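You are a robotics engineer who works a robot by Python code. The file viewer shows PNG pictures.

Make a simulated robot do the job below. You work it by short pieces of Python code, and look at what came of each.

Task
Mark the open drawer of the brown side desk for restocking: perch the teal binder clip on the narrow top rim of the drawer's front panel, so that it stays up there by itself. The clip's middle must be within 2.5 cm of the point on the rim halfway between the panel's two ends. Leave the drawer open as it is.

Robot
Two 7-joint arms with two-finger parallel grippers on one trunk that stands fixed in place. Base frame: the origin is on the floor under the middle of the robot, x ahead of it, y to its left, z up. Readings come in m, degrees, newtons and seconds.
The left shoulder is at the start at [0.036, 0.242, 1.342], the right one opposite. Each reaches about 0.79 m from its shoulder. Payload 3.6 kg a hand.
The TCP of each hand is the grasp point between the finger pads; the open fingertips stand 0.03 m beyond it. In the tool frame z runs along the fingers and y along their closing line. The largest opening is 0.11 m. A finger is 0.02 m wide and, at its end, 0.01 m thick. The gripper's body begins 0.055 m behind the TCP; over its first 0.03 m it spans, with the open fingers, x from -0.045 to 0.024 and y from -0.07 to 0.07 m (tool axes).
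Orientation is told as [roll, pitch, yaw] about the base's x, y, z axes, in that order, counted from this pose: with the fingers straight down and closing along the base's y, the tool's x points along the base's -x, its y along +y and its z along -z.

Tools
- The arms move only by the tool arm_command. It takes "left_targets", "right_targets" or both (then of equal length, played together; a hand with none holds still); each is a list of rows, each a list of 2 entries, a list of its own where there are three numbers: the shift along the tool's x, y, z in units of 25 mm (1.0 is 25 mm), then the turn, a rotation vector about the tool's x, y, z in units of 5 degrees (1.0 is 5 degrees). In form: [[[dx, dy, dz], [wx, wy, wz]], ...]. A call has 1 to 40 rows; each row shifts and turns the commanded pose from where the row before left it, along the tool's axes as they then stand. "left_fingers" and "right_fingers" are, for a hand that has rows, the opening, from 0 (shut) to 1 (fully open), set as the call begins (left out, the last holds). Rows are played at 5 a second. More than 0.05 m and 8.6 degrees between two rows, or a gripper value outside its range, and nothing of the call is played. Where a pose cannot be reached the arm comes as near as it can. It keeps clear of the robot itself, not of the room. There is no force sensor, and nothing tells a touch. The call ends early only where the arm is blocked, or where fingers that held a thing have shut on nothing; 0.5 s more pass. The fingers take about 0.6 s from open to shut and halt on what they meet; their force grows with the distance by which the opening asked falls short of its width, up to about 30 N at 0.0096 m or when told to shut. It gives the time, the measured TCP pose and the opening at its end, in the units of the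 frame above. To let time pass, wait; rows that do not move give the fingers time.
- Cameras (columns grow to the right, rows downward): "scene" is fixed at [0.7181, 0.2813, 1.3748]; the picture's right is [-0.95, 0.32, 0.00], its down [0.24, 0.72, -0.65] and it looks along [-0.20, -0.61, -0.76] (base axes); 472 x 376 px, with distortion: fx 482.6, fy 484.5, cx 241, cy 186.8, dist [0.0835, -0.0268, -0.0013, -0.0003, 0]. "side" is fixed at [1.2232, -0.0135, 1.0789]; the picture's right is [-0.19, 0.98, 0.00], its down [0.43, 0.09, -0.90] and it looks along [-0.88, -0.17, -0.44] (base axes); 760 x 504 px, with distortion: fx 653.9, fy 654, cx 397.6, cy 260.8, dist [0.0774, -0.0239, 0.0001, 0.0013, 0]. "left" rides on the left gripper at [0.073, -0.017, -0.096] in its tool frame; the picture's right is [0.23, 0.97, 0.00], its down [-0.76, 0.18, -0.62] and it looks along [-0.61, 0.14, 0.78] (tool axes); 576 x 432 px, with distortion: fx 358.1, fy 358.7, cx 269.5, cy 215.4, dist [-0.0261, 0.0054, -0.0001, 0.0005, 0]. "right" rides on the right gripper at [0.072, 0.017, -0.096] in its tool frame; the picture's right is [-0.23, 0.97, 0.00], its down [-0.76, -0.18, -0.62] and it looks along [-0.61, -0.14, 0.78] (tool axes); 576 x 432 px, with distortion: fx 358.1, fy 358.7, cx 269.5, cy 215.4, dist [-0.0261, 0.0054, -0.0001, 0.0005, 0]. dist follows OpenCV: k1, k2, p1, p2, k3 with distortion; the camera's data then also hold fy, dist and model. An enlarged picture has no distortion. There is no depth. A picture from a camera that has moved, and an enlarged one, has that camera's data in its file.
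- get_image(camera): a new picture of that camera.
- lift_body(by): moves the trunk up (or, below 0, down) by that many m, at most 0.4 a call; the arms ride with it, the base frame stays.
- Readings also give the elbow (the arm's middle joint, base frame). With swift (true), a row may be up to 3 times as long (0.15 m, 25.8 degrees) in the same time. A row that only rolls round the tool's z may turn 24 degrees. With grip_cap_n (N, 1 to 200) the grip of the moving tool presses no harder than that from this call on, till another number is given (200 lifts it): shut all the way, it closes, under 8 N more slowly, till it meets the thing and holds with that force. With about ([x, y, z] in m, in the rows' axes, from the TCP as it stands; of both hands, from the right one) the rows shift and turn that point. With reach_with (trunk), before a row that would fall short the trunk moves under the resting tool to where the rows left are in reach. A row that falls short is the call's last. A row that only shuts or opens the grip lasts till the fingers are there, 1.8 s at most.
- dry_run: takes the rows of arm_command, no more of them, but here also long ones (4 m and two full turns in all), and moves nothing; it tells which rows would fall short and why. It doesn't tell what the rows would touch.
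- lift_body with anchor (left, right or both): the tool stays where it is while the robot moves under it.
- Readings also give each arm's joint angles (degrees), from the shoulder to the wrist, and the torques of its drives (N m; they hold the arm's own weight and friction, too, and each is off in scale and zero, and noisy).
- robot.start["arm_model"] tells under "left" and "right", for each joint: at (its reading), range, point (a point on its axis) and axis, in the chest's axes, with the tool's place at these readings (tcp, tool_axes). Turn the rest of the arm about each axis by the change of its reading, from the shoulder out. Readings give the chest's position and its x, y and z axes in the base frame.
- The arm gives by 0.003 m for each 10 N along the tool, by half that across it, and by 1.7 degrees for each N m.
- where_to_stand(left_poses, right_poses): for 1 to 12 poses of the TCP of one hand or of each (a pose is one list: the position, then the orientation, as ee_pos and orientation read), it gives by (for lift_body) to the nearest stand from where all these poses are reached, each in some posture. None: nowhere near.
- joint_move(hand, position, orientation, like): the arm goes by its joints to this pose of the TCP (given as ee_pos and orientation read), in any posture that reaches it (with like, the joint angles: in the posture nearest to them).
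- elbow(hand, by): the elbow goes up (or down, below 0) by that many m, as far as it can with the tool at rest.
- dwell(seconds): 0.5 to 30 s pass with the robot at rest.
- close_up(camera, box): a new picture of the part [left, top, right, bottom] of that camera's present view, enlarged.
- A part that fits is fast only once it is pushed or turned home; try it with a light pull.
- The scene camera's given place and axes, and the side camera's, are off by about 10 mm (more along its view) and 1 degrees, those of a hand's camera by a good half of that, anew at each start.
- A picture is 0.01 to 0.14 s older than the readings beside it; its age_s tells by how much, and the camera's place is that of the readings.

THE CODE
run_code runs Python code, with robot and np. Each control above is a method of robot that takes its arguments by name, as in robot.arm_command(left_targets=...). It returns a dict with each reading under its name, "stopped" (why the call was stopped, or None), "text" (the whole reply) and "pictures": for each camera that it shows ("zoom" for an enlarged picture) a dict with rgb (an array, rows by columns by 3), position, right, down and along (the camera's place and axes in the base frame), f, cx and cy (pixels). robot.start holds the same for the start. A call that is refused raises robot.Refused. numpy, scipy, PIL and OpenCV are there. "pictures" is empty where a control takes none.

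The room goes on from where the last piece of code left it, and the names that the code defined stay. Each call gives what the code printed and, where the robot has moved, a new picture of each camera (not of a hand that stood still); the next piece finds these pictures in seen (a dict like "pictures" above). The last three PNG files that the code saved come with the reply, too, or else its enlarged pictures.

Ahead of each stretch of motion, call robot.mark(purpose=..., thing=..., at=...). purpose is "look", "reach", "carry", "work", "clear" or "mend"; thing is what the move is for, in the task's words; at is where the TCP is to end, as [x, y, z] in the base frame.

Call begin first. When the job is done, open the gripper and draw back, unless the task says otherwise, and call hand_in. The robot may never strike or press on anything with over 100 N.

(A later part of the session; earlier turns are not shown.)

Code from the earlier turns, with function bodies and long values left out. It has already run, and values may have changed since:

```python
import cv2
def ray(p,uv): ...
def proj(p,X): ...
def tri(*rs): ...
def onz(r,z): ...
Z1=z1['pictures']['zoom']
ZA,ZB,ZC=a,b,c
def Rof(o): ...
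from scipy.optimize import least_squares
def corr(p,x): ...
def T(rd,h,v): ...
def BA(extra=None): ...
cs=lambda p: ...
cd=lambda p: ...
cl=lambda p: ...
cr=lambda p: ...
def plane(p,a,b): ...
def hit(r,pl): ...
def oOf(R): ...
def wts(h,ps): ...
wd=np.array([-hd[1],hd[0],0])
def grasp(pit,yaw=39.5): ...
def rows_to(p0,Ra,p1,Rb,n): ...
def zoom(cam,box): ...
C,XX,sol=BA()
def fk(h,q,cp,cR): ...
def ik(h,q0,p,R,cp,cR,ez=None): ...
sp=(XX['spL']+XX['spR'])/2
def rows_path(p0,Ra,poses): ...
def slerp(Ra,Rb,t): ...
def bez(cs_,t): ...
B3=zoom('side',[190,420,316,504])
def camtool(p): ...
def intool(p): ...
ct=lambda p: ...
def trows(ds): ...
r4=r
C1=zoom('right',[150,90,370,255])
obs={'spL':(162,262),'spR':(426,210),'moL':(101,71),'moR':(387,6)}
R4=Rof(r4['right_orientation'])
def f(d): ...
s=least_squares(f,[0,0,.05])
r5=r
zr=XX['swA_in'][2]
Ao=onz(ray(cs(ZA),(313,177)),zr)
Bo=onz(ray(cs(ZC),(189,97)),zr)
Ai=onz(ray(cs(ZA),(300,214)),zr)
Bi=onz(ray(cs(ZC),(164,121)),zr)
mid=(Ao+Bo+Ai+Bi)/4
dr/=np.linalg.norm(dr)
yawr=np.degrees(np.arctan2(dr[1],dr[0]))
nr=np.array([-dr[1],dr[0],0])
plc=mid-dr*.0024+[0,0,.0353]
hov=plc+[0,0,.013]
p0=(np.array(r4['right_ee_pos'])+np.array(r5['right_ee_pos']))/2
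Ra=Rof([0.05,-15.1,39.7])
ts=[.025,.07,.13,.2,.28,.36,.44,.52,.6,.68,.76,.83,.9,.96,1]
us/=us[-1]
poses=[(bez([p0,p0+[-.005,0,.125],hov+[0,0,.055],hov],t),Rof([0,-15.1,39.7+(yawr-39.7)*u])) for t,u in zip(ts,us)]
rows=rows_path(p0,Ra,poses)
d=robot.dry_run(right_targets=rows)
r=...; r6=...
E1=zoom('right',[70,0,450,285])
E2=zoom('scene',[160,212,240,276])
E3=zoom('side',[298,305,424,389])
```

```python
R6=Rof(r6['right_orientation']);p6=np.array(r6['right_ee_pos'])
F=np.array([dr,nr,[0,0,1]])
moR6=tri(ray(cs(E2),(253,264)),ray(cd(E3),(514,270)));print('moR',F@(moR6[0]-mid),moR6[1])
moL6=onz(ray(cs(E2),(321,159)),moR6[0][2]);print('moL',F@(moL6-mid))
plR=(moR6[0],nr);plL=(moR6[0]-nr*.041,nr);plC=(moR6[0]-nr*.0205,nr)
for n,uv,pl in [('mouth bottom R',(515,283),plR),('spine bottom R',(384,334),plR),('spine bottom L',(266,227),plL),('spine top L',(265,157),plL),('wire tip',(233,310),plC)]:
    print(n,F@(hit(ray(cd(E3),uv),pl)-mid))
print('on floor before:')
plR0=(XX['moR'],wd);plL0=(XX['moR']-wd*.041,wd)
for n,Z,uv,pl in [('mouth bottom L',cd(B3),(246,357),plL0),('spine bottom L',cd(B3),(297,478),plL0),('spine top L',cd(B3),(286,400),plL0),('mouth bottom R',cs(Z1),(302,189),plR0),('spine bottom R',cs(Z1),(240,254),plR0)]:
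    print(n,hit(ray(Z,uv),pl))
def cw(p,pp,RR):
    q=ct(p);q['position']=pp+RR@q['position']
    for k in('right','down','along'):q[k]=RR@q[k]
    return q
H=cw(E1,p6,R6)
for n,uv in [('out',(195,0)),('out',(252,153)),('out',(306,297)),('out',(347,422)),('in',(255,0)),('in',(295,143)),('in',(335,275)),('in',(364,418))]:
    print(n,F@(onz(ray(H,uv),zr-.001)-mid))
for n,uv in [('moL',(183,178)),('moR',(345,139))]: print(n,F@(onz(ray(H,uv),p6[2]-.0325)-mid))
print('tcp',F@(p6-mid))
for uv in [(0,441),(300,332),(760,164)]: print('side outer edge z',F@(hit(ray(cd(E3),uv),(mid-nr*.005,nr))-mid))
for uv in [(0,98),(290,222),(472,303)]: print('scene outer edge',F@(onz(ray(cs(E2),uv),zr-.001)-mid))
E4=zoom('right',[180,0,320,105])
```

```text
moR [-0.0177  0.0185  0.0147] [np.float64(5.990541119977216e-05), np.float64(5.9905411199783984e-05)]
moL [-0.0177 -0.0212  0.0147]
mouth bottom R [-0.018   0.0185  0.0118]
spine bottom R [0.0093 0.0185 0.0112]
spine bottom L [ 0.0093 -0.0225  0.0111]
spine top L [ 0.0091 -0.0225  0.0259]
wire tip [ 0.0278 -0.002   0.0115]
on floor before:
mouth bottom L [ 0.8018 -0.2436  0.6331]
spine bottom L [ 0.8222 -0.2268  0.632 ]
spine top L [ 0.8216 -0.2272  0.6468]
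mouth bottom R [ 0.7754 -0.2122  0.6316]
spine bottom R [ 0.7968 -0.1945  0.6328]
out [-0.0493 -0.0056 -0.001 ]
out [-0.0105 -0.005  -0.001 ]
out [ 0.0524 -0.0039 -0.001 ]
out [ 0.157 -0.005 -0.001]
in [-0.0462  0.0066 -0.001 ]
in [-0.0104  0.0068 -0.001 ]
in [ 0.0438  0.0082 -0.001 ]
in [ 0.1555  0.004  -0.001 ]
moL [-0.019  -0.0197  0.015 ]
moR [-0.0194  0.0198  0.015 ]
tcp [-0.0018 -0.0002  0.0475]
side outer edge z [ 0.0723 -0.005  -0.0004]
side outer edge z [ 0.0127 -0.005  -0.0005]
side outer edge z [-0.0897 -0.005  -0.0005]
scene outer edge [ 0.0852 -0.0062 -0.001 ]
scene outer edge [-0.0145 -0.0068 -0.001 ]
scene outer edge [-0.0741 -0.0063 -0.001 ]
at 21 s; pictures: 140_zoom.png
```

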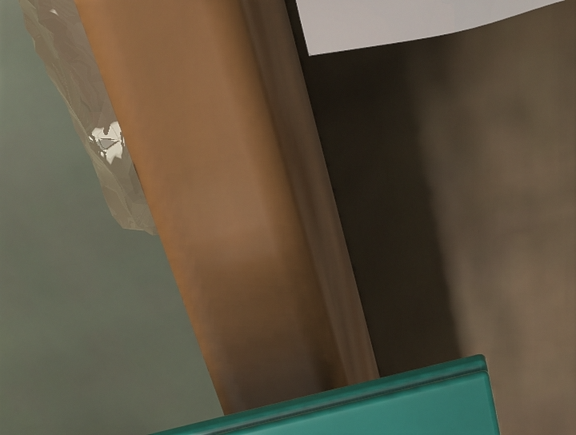

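```python
robot.mark(purpose='carry',thing='teal binder clip',at=list(map(float,p6+nr*.001-[0,0,.0114])))
ds=[nr*.001+[0,0,-.0045],[0,0,-.0035],[0,0,-.0022],[0,0,-.0012]]
r=robot.arm_command(right_targets=trows([R6.T@np.array(d) for d in ds]));print(r['text']);r7=r
G1=zoom('right',[70,0,450,285]);G2=zoom('scene',[160,212,240,276]);G3=zoom('side',[298,305,424,389])
```

```text
clock: 21.9
left_ee_pos: [0.4119, 0.0226, 0.7848]
left_orientation: [0.0, 0.0, 0.0]
left_finger_gap: 0.11
left_joint angles: [113.6, 14.4, -75.0, 126.9, 142.7, -130.0, 159.8]
left_joint torques: [15.68, -0.98, 6.16, -1.42, 0.01, 0.09, -0.08]
left_elbow: [0.4926, 0.2915, 0.9057]
right_ee_pos: [0.6492, -0.1552, 0.7129]
right_orientation: [0.0, -15.3, -45.1]
right_finger_gap: 0.0407
right_joint angles: [101.4, 27.8, -72.2, 95.2, 111.4, -134.2, 155.4]
right_joint torques: [16.37, -0.03, 7.21, 1.84, -0.16, -0.16, 0.02]
right_elbow: [0.464, -0.3629, 0.8465]
right joints allow a turn about the tool's z of: [20.0, -340.0]
trunk travel left (down, up): [-0.041, 0.722]
chest position: [0.1656, 0.0005, 0.9285]
chest axes: [[0.8881, 0.0, -0.4597], [0.0, 1.0, 0.0], [0.4597, 0.0, 0.8881]]
at 22 s; pictures: scene, right, side, 142_zoom.png, 143_zoom.png, 144_zoom.png
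```

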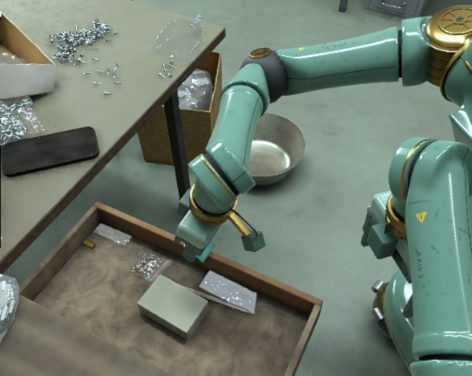

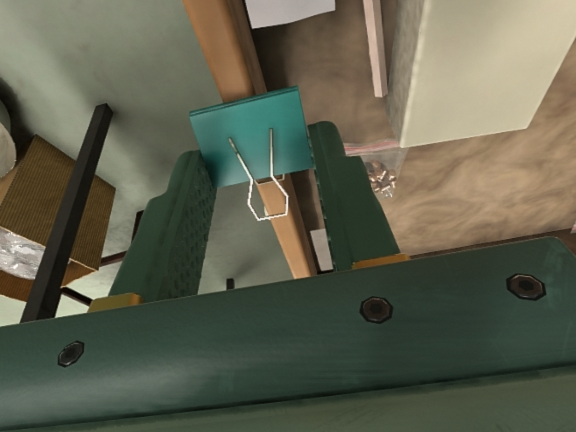

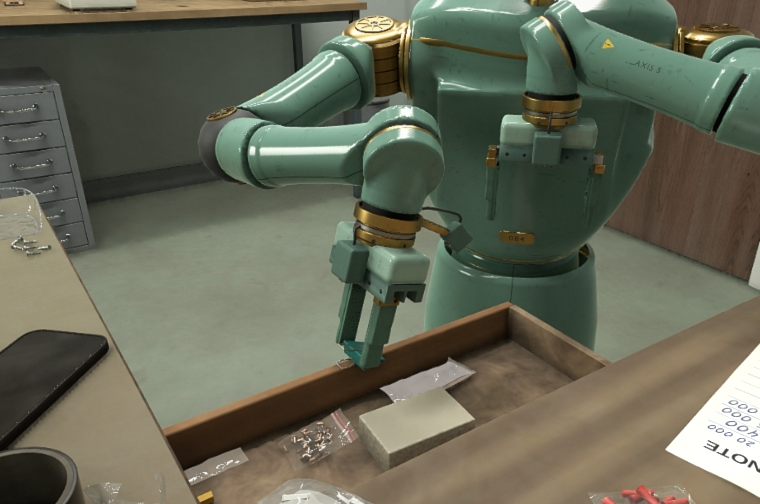

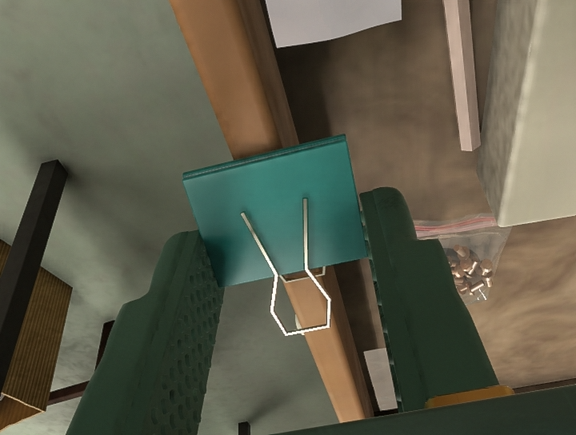

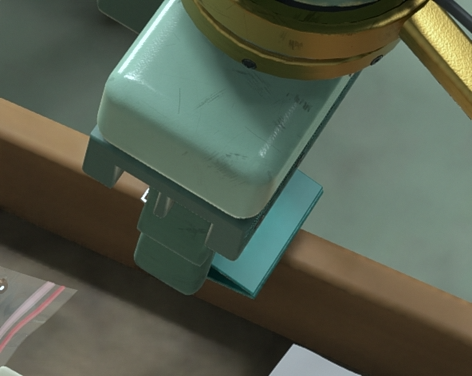

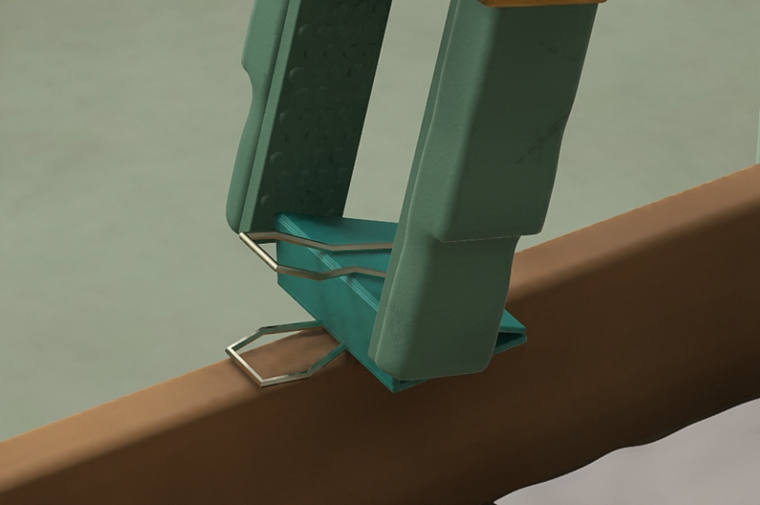

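```python
R7=Rof(r7['right_orientation']);p7=np.array(r7['right_ee_pos'])
m7=tri(ray(cs(G2),(253,293)),ray(cd(G3),(526,327)));print('moR',F@(m7[0]-mid),m7[1])
print('moL',F@(onz(ray(cs(G2),(323,188)),m7[0][2])-mid))
plR=(m7[0],nr);plL=(m7[0]-nr*.0405,nr);plC=(m7[0]-nr*.0203,nr)
for n,uv,pl in [('mouth bottom R',(526,341),plR),('spine bottom R',(395,393),plR),('spine bottom L',(277,285),plL),('wire tip',(244,370),plC)]:
    print(n,F@(hit(ray(cd(G3),uv),pl)-mid))
H=cw(G1,p7,R7)
for n,uv in [('out',(170,0)),('out',(234,158)),('out',(290,296)),('out',(339,423)),('in',(236,0)),('in',(280,147)),('in',(360,419))]:
    print(n,F@(onz(ray(H,uv),zr-.001)-mid))
for n,uv in [('moL',(183,178)),('moR',(345,139))]: print(n,F@(onz(ray(H,uv),p7[2]-.0325)-mid))
G4=zoom('right',[175,70,335,190]);G5=zoom('right',[215,160,335,250]);G6=zoom('side',[328,346,376,378])
```

```text
moR [-0.0185  0.0213  0.0038] [np.float64(4.014245210263109e-05), np.float64(4.01424521025999e-05)]
moL [-0.0191 -0.0188  0.0038]
mouth bottom R [-0.0185  0.0213  0.0008]
spine bottom R [0.0089 0.0213 0.0003]
spine bottom L [ 0.0092 -0.0192  0.0003]
wire tip [0.0276 0.001  0.0005]
out [-0.0553 -0.0069 -0.001 ]
out [-0.0188 -0.0068 -0.001 ]
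out [ 0.036  -0.0065 -0.001 ]
out [ 0.1325 -0.0071 -0.001 ]
in [-0.0522  0.0051 -0.001 ]
in [-0.0188  0.0048 -0.001 ]
in [ 0.1319  0.003  -0.001 ]
moL [-0.0198 -0.0192  0.0035]
moR [-0.0199  0.0204  0.0035]
at 22 s; pictures: 146_zoom.png, 147_zoom.png, 148_zoom.png
```

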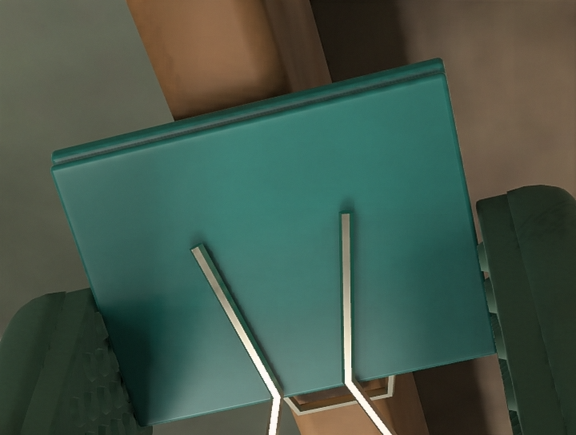

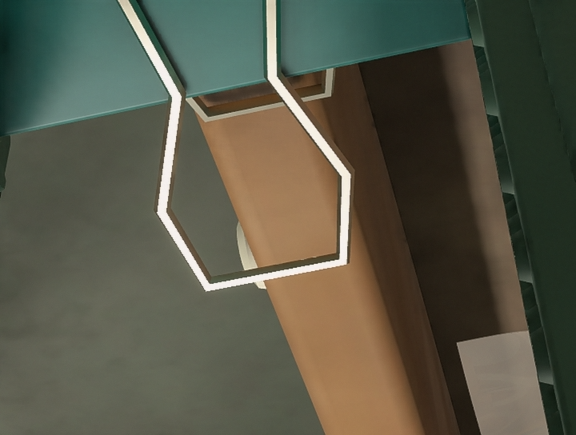

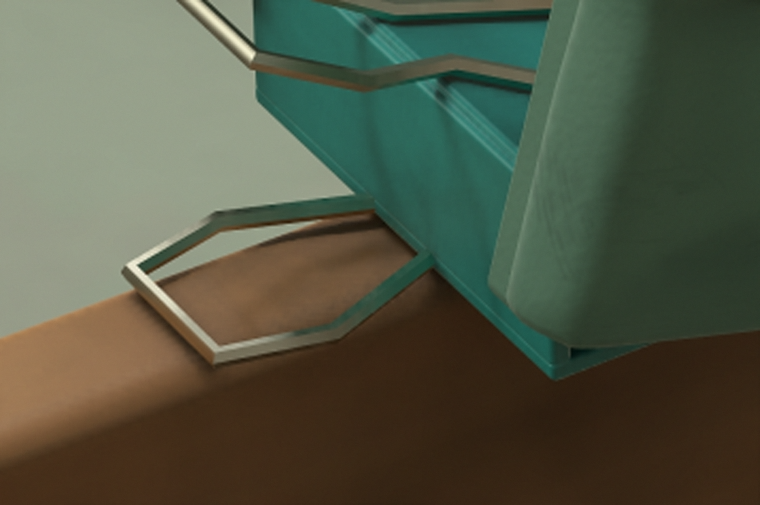

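```python
r=robot.arm_command(right_targets=trows([R7.T@(-nr*.0007+[0,0,-.0005])]));print(r['right_ee_pos'],r['stopped'])
robot.mark(purpose='clear',thing='teal binder clip',at=list(map(float,p7+[-.015,.005,.11])))
r=robot.arm_command(right_targets=trows([[0,0,0]]),right_fingers=.65);print(r['text']);r8=r
H1=zoom('right',[70,0,450,285]);H2=zoom('scene',[160,212,240,276]);H3=zoom('side',[298,305,424,389])
```

```text
[0.6489, -0.155, 0.7127] None
clock: 22.8
left_ee_pos: [0.4119, 0.0225, 0.7847]
left_orientation: [0.0, 0.0, 0.0]
left_finger_gap: 0.11
left_joint angles: [113.6, 14.4, -75.0, 126.9, 142.7, -130.0, 159.8]
left_joint torques: [16.18, -1.01, 6.21, -1.39, 0.01, 0.0, -0.09]
left_elbow: [0.4926, 0.2915, 0.9057]
right_ee_pos: [0.6481, -0.1556, 0.7115]
right_orientation: [-0.1, -15.3, -45.1]
right_finger_gap: 0.0716
right_joint angles: [101.2, 27.9, -72.2, 95.5, 111.3, -134.1, 155.4]
right_joint torques: [16.18, 0.24, 7.59, 1.36, -0.11, -0.14, -0.03]
right_elbow: [0.4615, -0.3651, 0.8473]
right joints allow a turn about the tool's z of: [20.0, -340.0]
trunk travel left (down, up): [-0.041, 0.722]
chest position: [0.1656, 0.0005, 0.9285]
chest axes: [[0.8881, 0.0, -0.4597], [0.0, 1.0, 0.0], [0.4597, 0.0, 0.8881]]
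at 23 s; pictures: scene, right, side, 151_zoom.png, 152_zoom.png, 153_zoom.png
```

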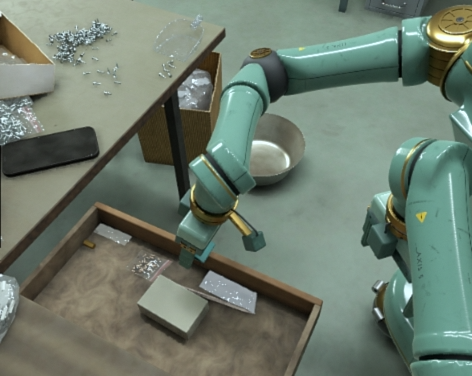

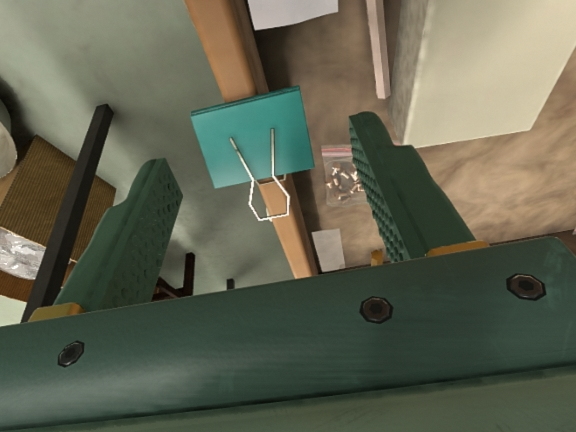

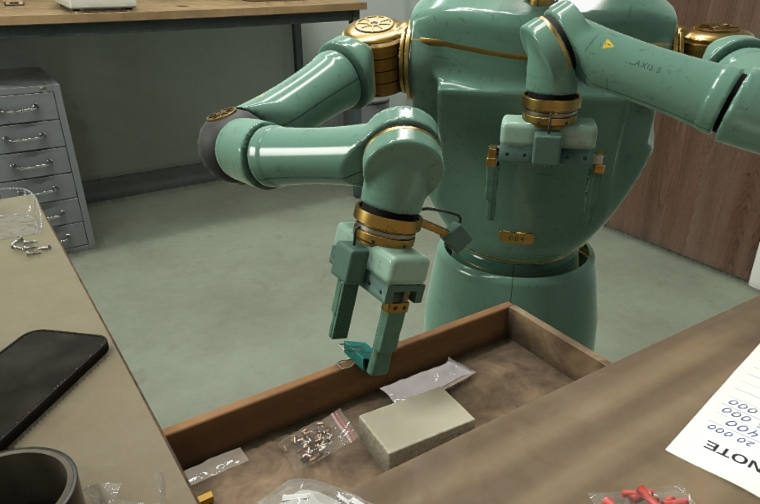

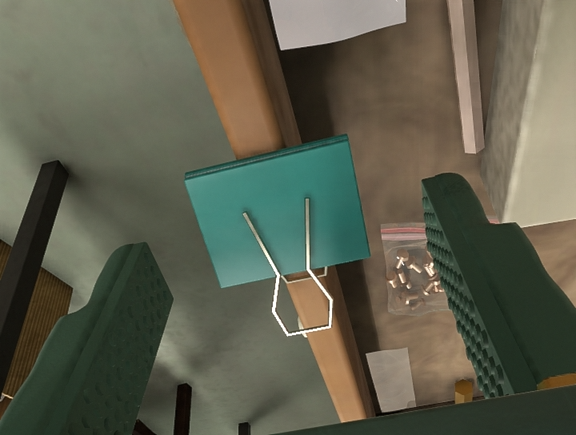

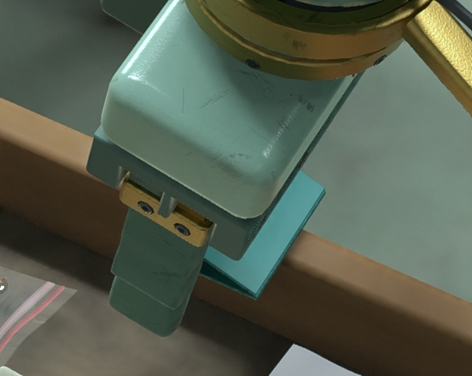

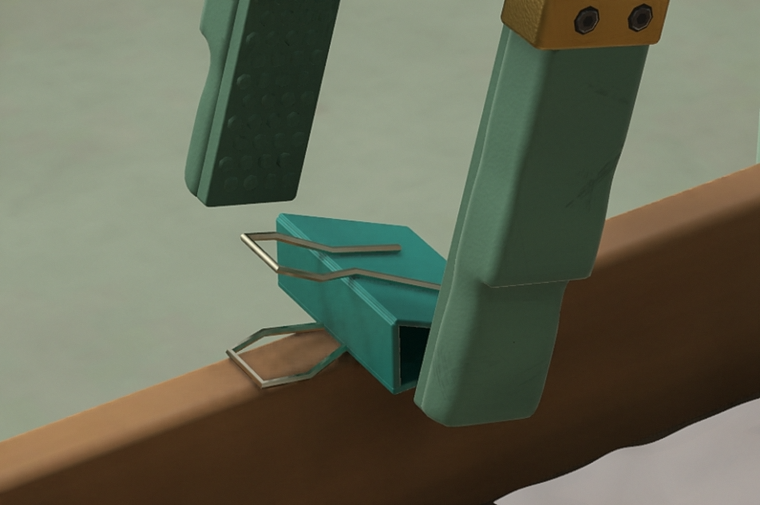

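```python
R8=Rof(r8['right_orientation'])
rows=trows([R8.T@np.array([0,0,z]) for z in [.012,.025,.032,.032,.02]])
d=robot.dry_run(right_targets=rows);print(d['text'])
if d['text'].startswith('every row'):
    robot.mark(purpose='clear',thing='teal binder clip',at=list(map(float,np.array(r8['right_ee_pos'])+[0,0,.121])))
    r=robot.arm_command(right_targets=rows,right_fingers=1);print(r['text'])
    import time;time.sleep(3)
    J2=zoom('scene',[160,212,240,276]);J3=zoom('side',[298,305,424,389]);J4=zoom('scene',[0,170,340,376])
```

```text
every row is in reach
clock: 24.3
left_ee_pos: [0.4119, 0.0224, 0.7845]
left_orientation: [0.0, 0.0, 0.0]
left_finger_gap: 0.11
left_joint angles: [113.8, 14.3, -75.0, 126.9, 142.8, -130.0, 159.9]
left_joint torques: [16.56, -0.34, 6.27, -1.2, 0.1, 0.05, -0.04]
left_elbow: [0.4926, 0.2915, 0.9057]
right_ee_pos: [0.6487, -0.155, 0.8334]
right_orientation: [-0.1, -15.2, -45.1]
right_finger_gap: 0.1094
right_joint angles: [127.0, 28.4, -85.2, 92.3, 131.8, -130.8, 154.7]
right_joint torques: [16.73, -0.71, 6.9, -0.7, -0.18, -0.12, -0.01]
right_elbow: [0.469, -0.3635, 0.9662]
right joints allow a turn about the tool's z of: [60.0, -350.0]
trunk travel left (down, up): [-0.041, 0.722]
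chest position: [0.166, 0.0004, 0.9277]
chest axes: [[0.8874, 0.0, -0.4609], [0.0, 1.0, 0.0001], [0.4609, -0.0001, 0.8874]]
at 24 s; pictures: scene, right, side, 157_zoom.png, 158_zoom.png, 159_zoom.png
```

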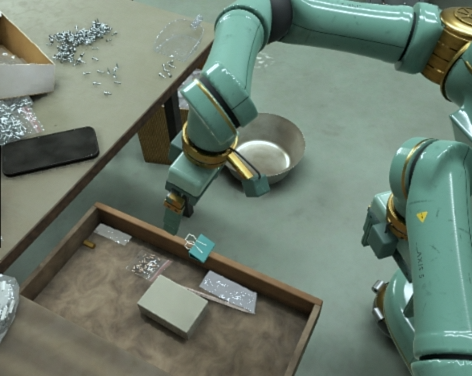

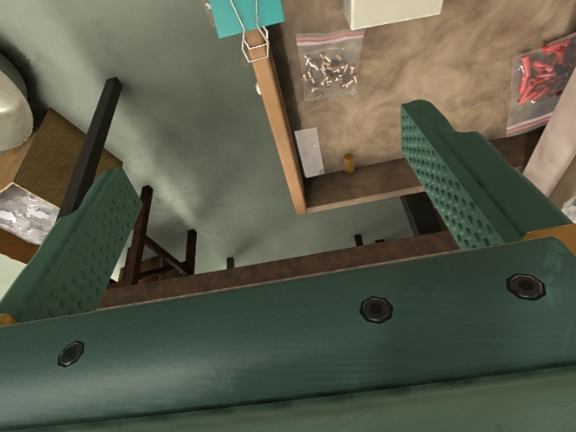

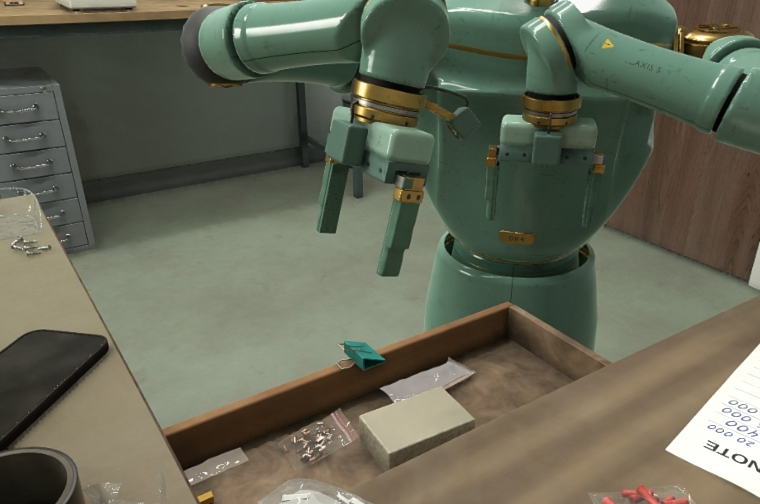

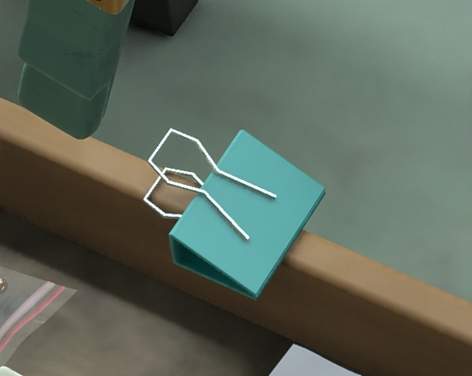

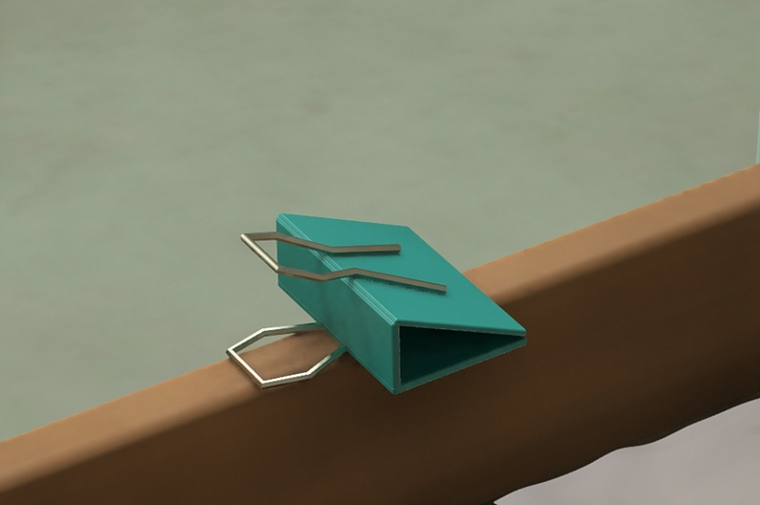

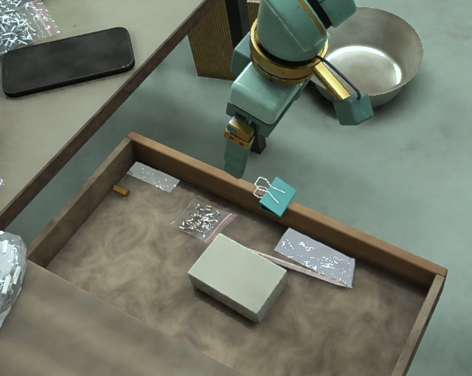

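```python
robot.dwell(seconds=2)
K3=zoom('side',[298,305,424,389]);K2=zoom('scene',[270,270,350,334])
c4=[tri(ray(cs(J2),a),ray(cd(J3),b))[0] for a,b in [((241,129),(280,213)),((170,235),(396,321)),((326,190),(408,227)),((256,295),(526,331))]]
print([F@(c-mid) for c in c4],F@(np.mean(c4,0)-mid))
gr=lambda p:cv2.cvtColor(p['rgb'],cv2.COLOR_RGB2GRAY).astype(np.float32)
print('clip shift px',cv2.phaseCorrelate(gr(J3)[190:410,210:540],gr(K3)[190:410,210:540]),'drawer corner shift px',cv2.phaseCorrelate(gr(ZA),gr(K2)))
```

```text
[array([ 0.008 , -0.0196,  0.0152]), array([0.0081, 0.0207, 0.0148]), array([-0.0194, -0.0198,  0.0021]), array([-0.019 ,  0.0206,  0.0024])] [-0.0056  0.0005  0.0086]
clip shift px ((0.01146449150903095, 0.503398831104164), 1.0165501501766252) drawer corner shift px ((-0.008379888070777497, 0.011180770300541099), 0.8974777090880606)
at 26 s; pictures: scene, side, 162_zoom.png, 163_zoom.png
```

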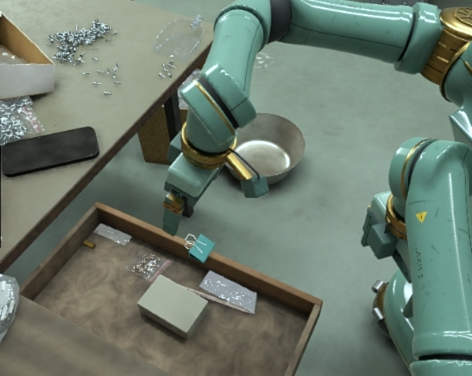

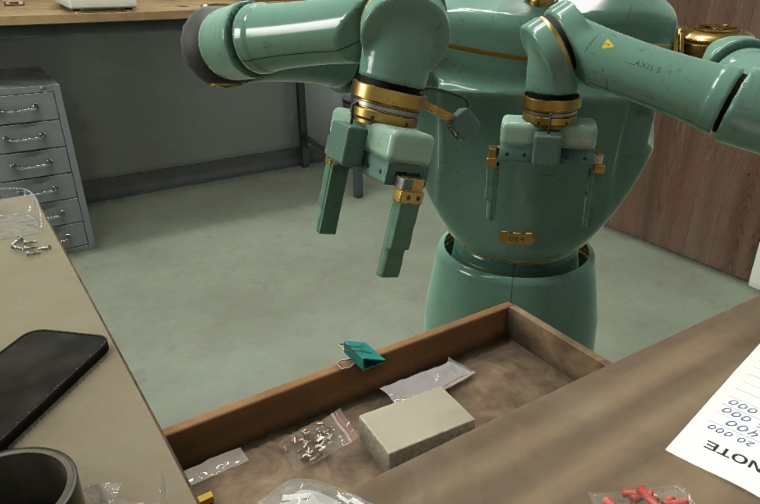

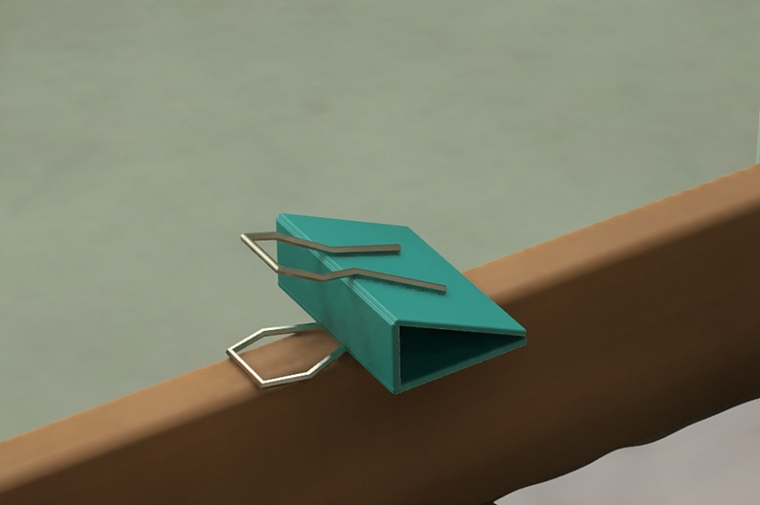

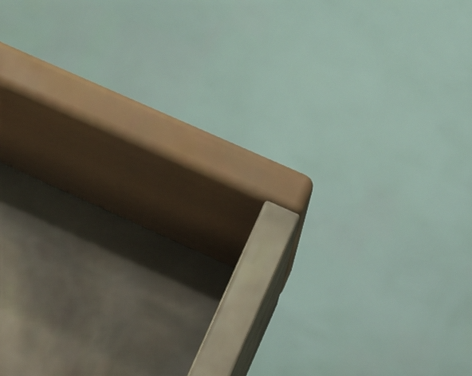

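Request:
hand_in()

```text
Handed in.
```

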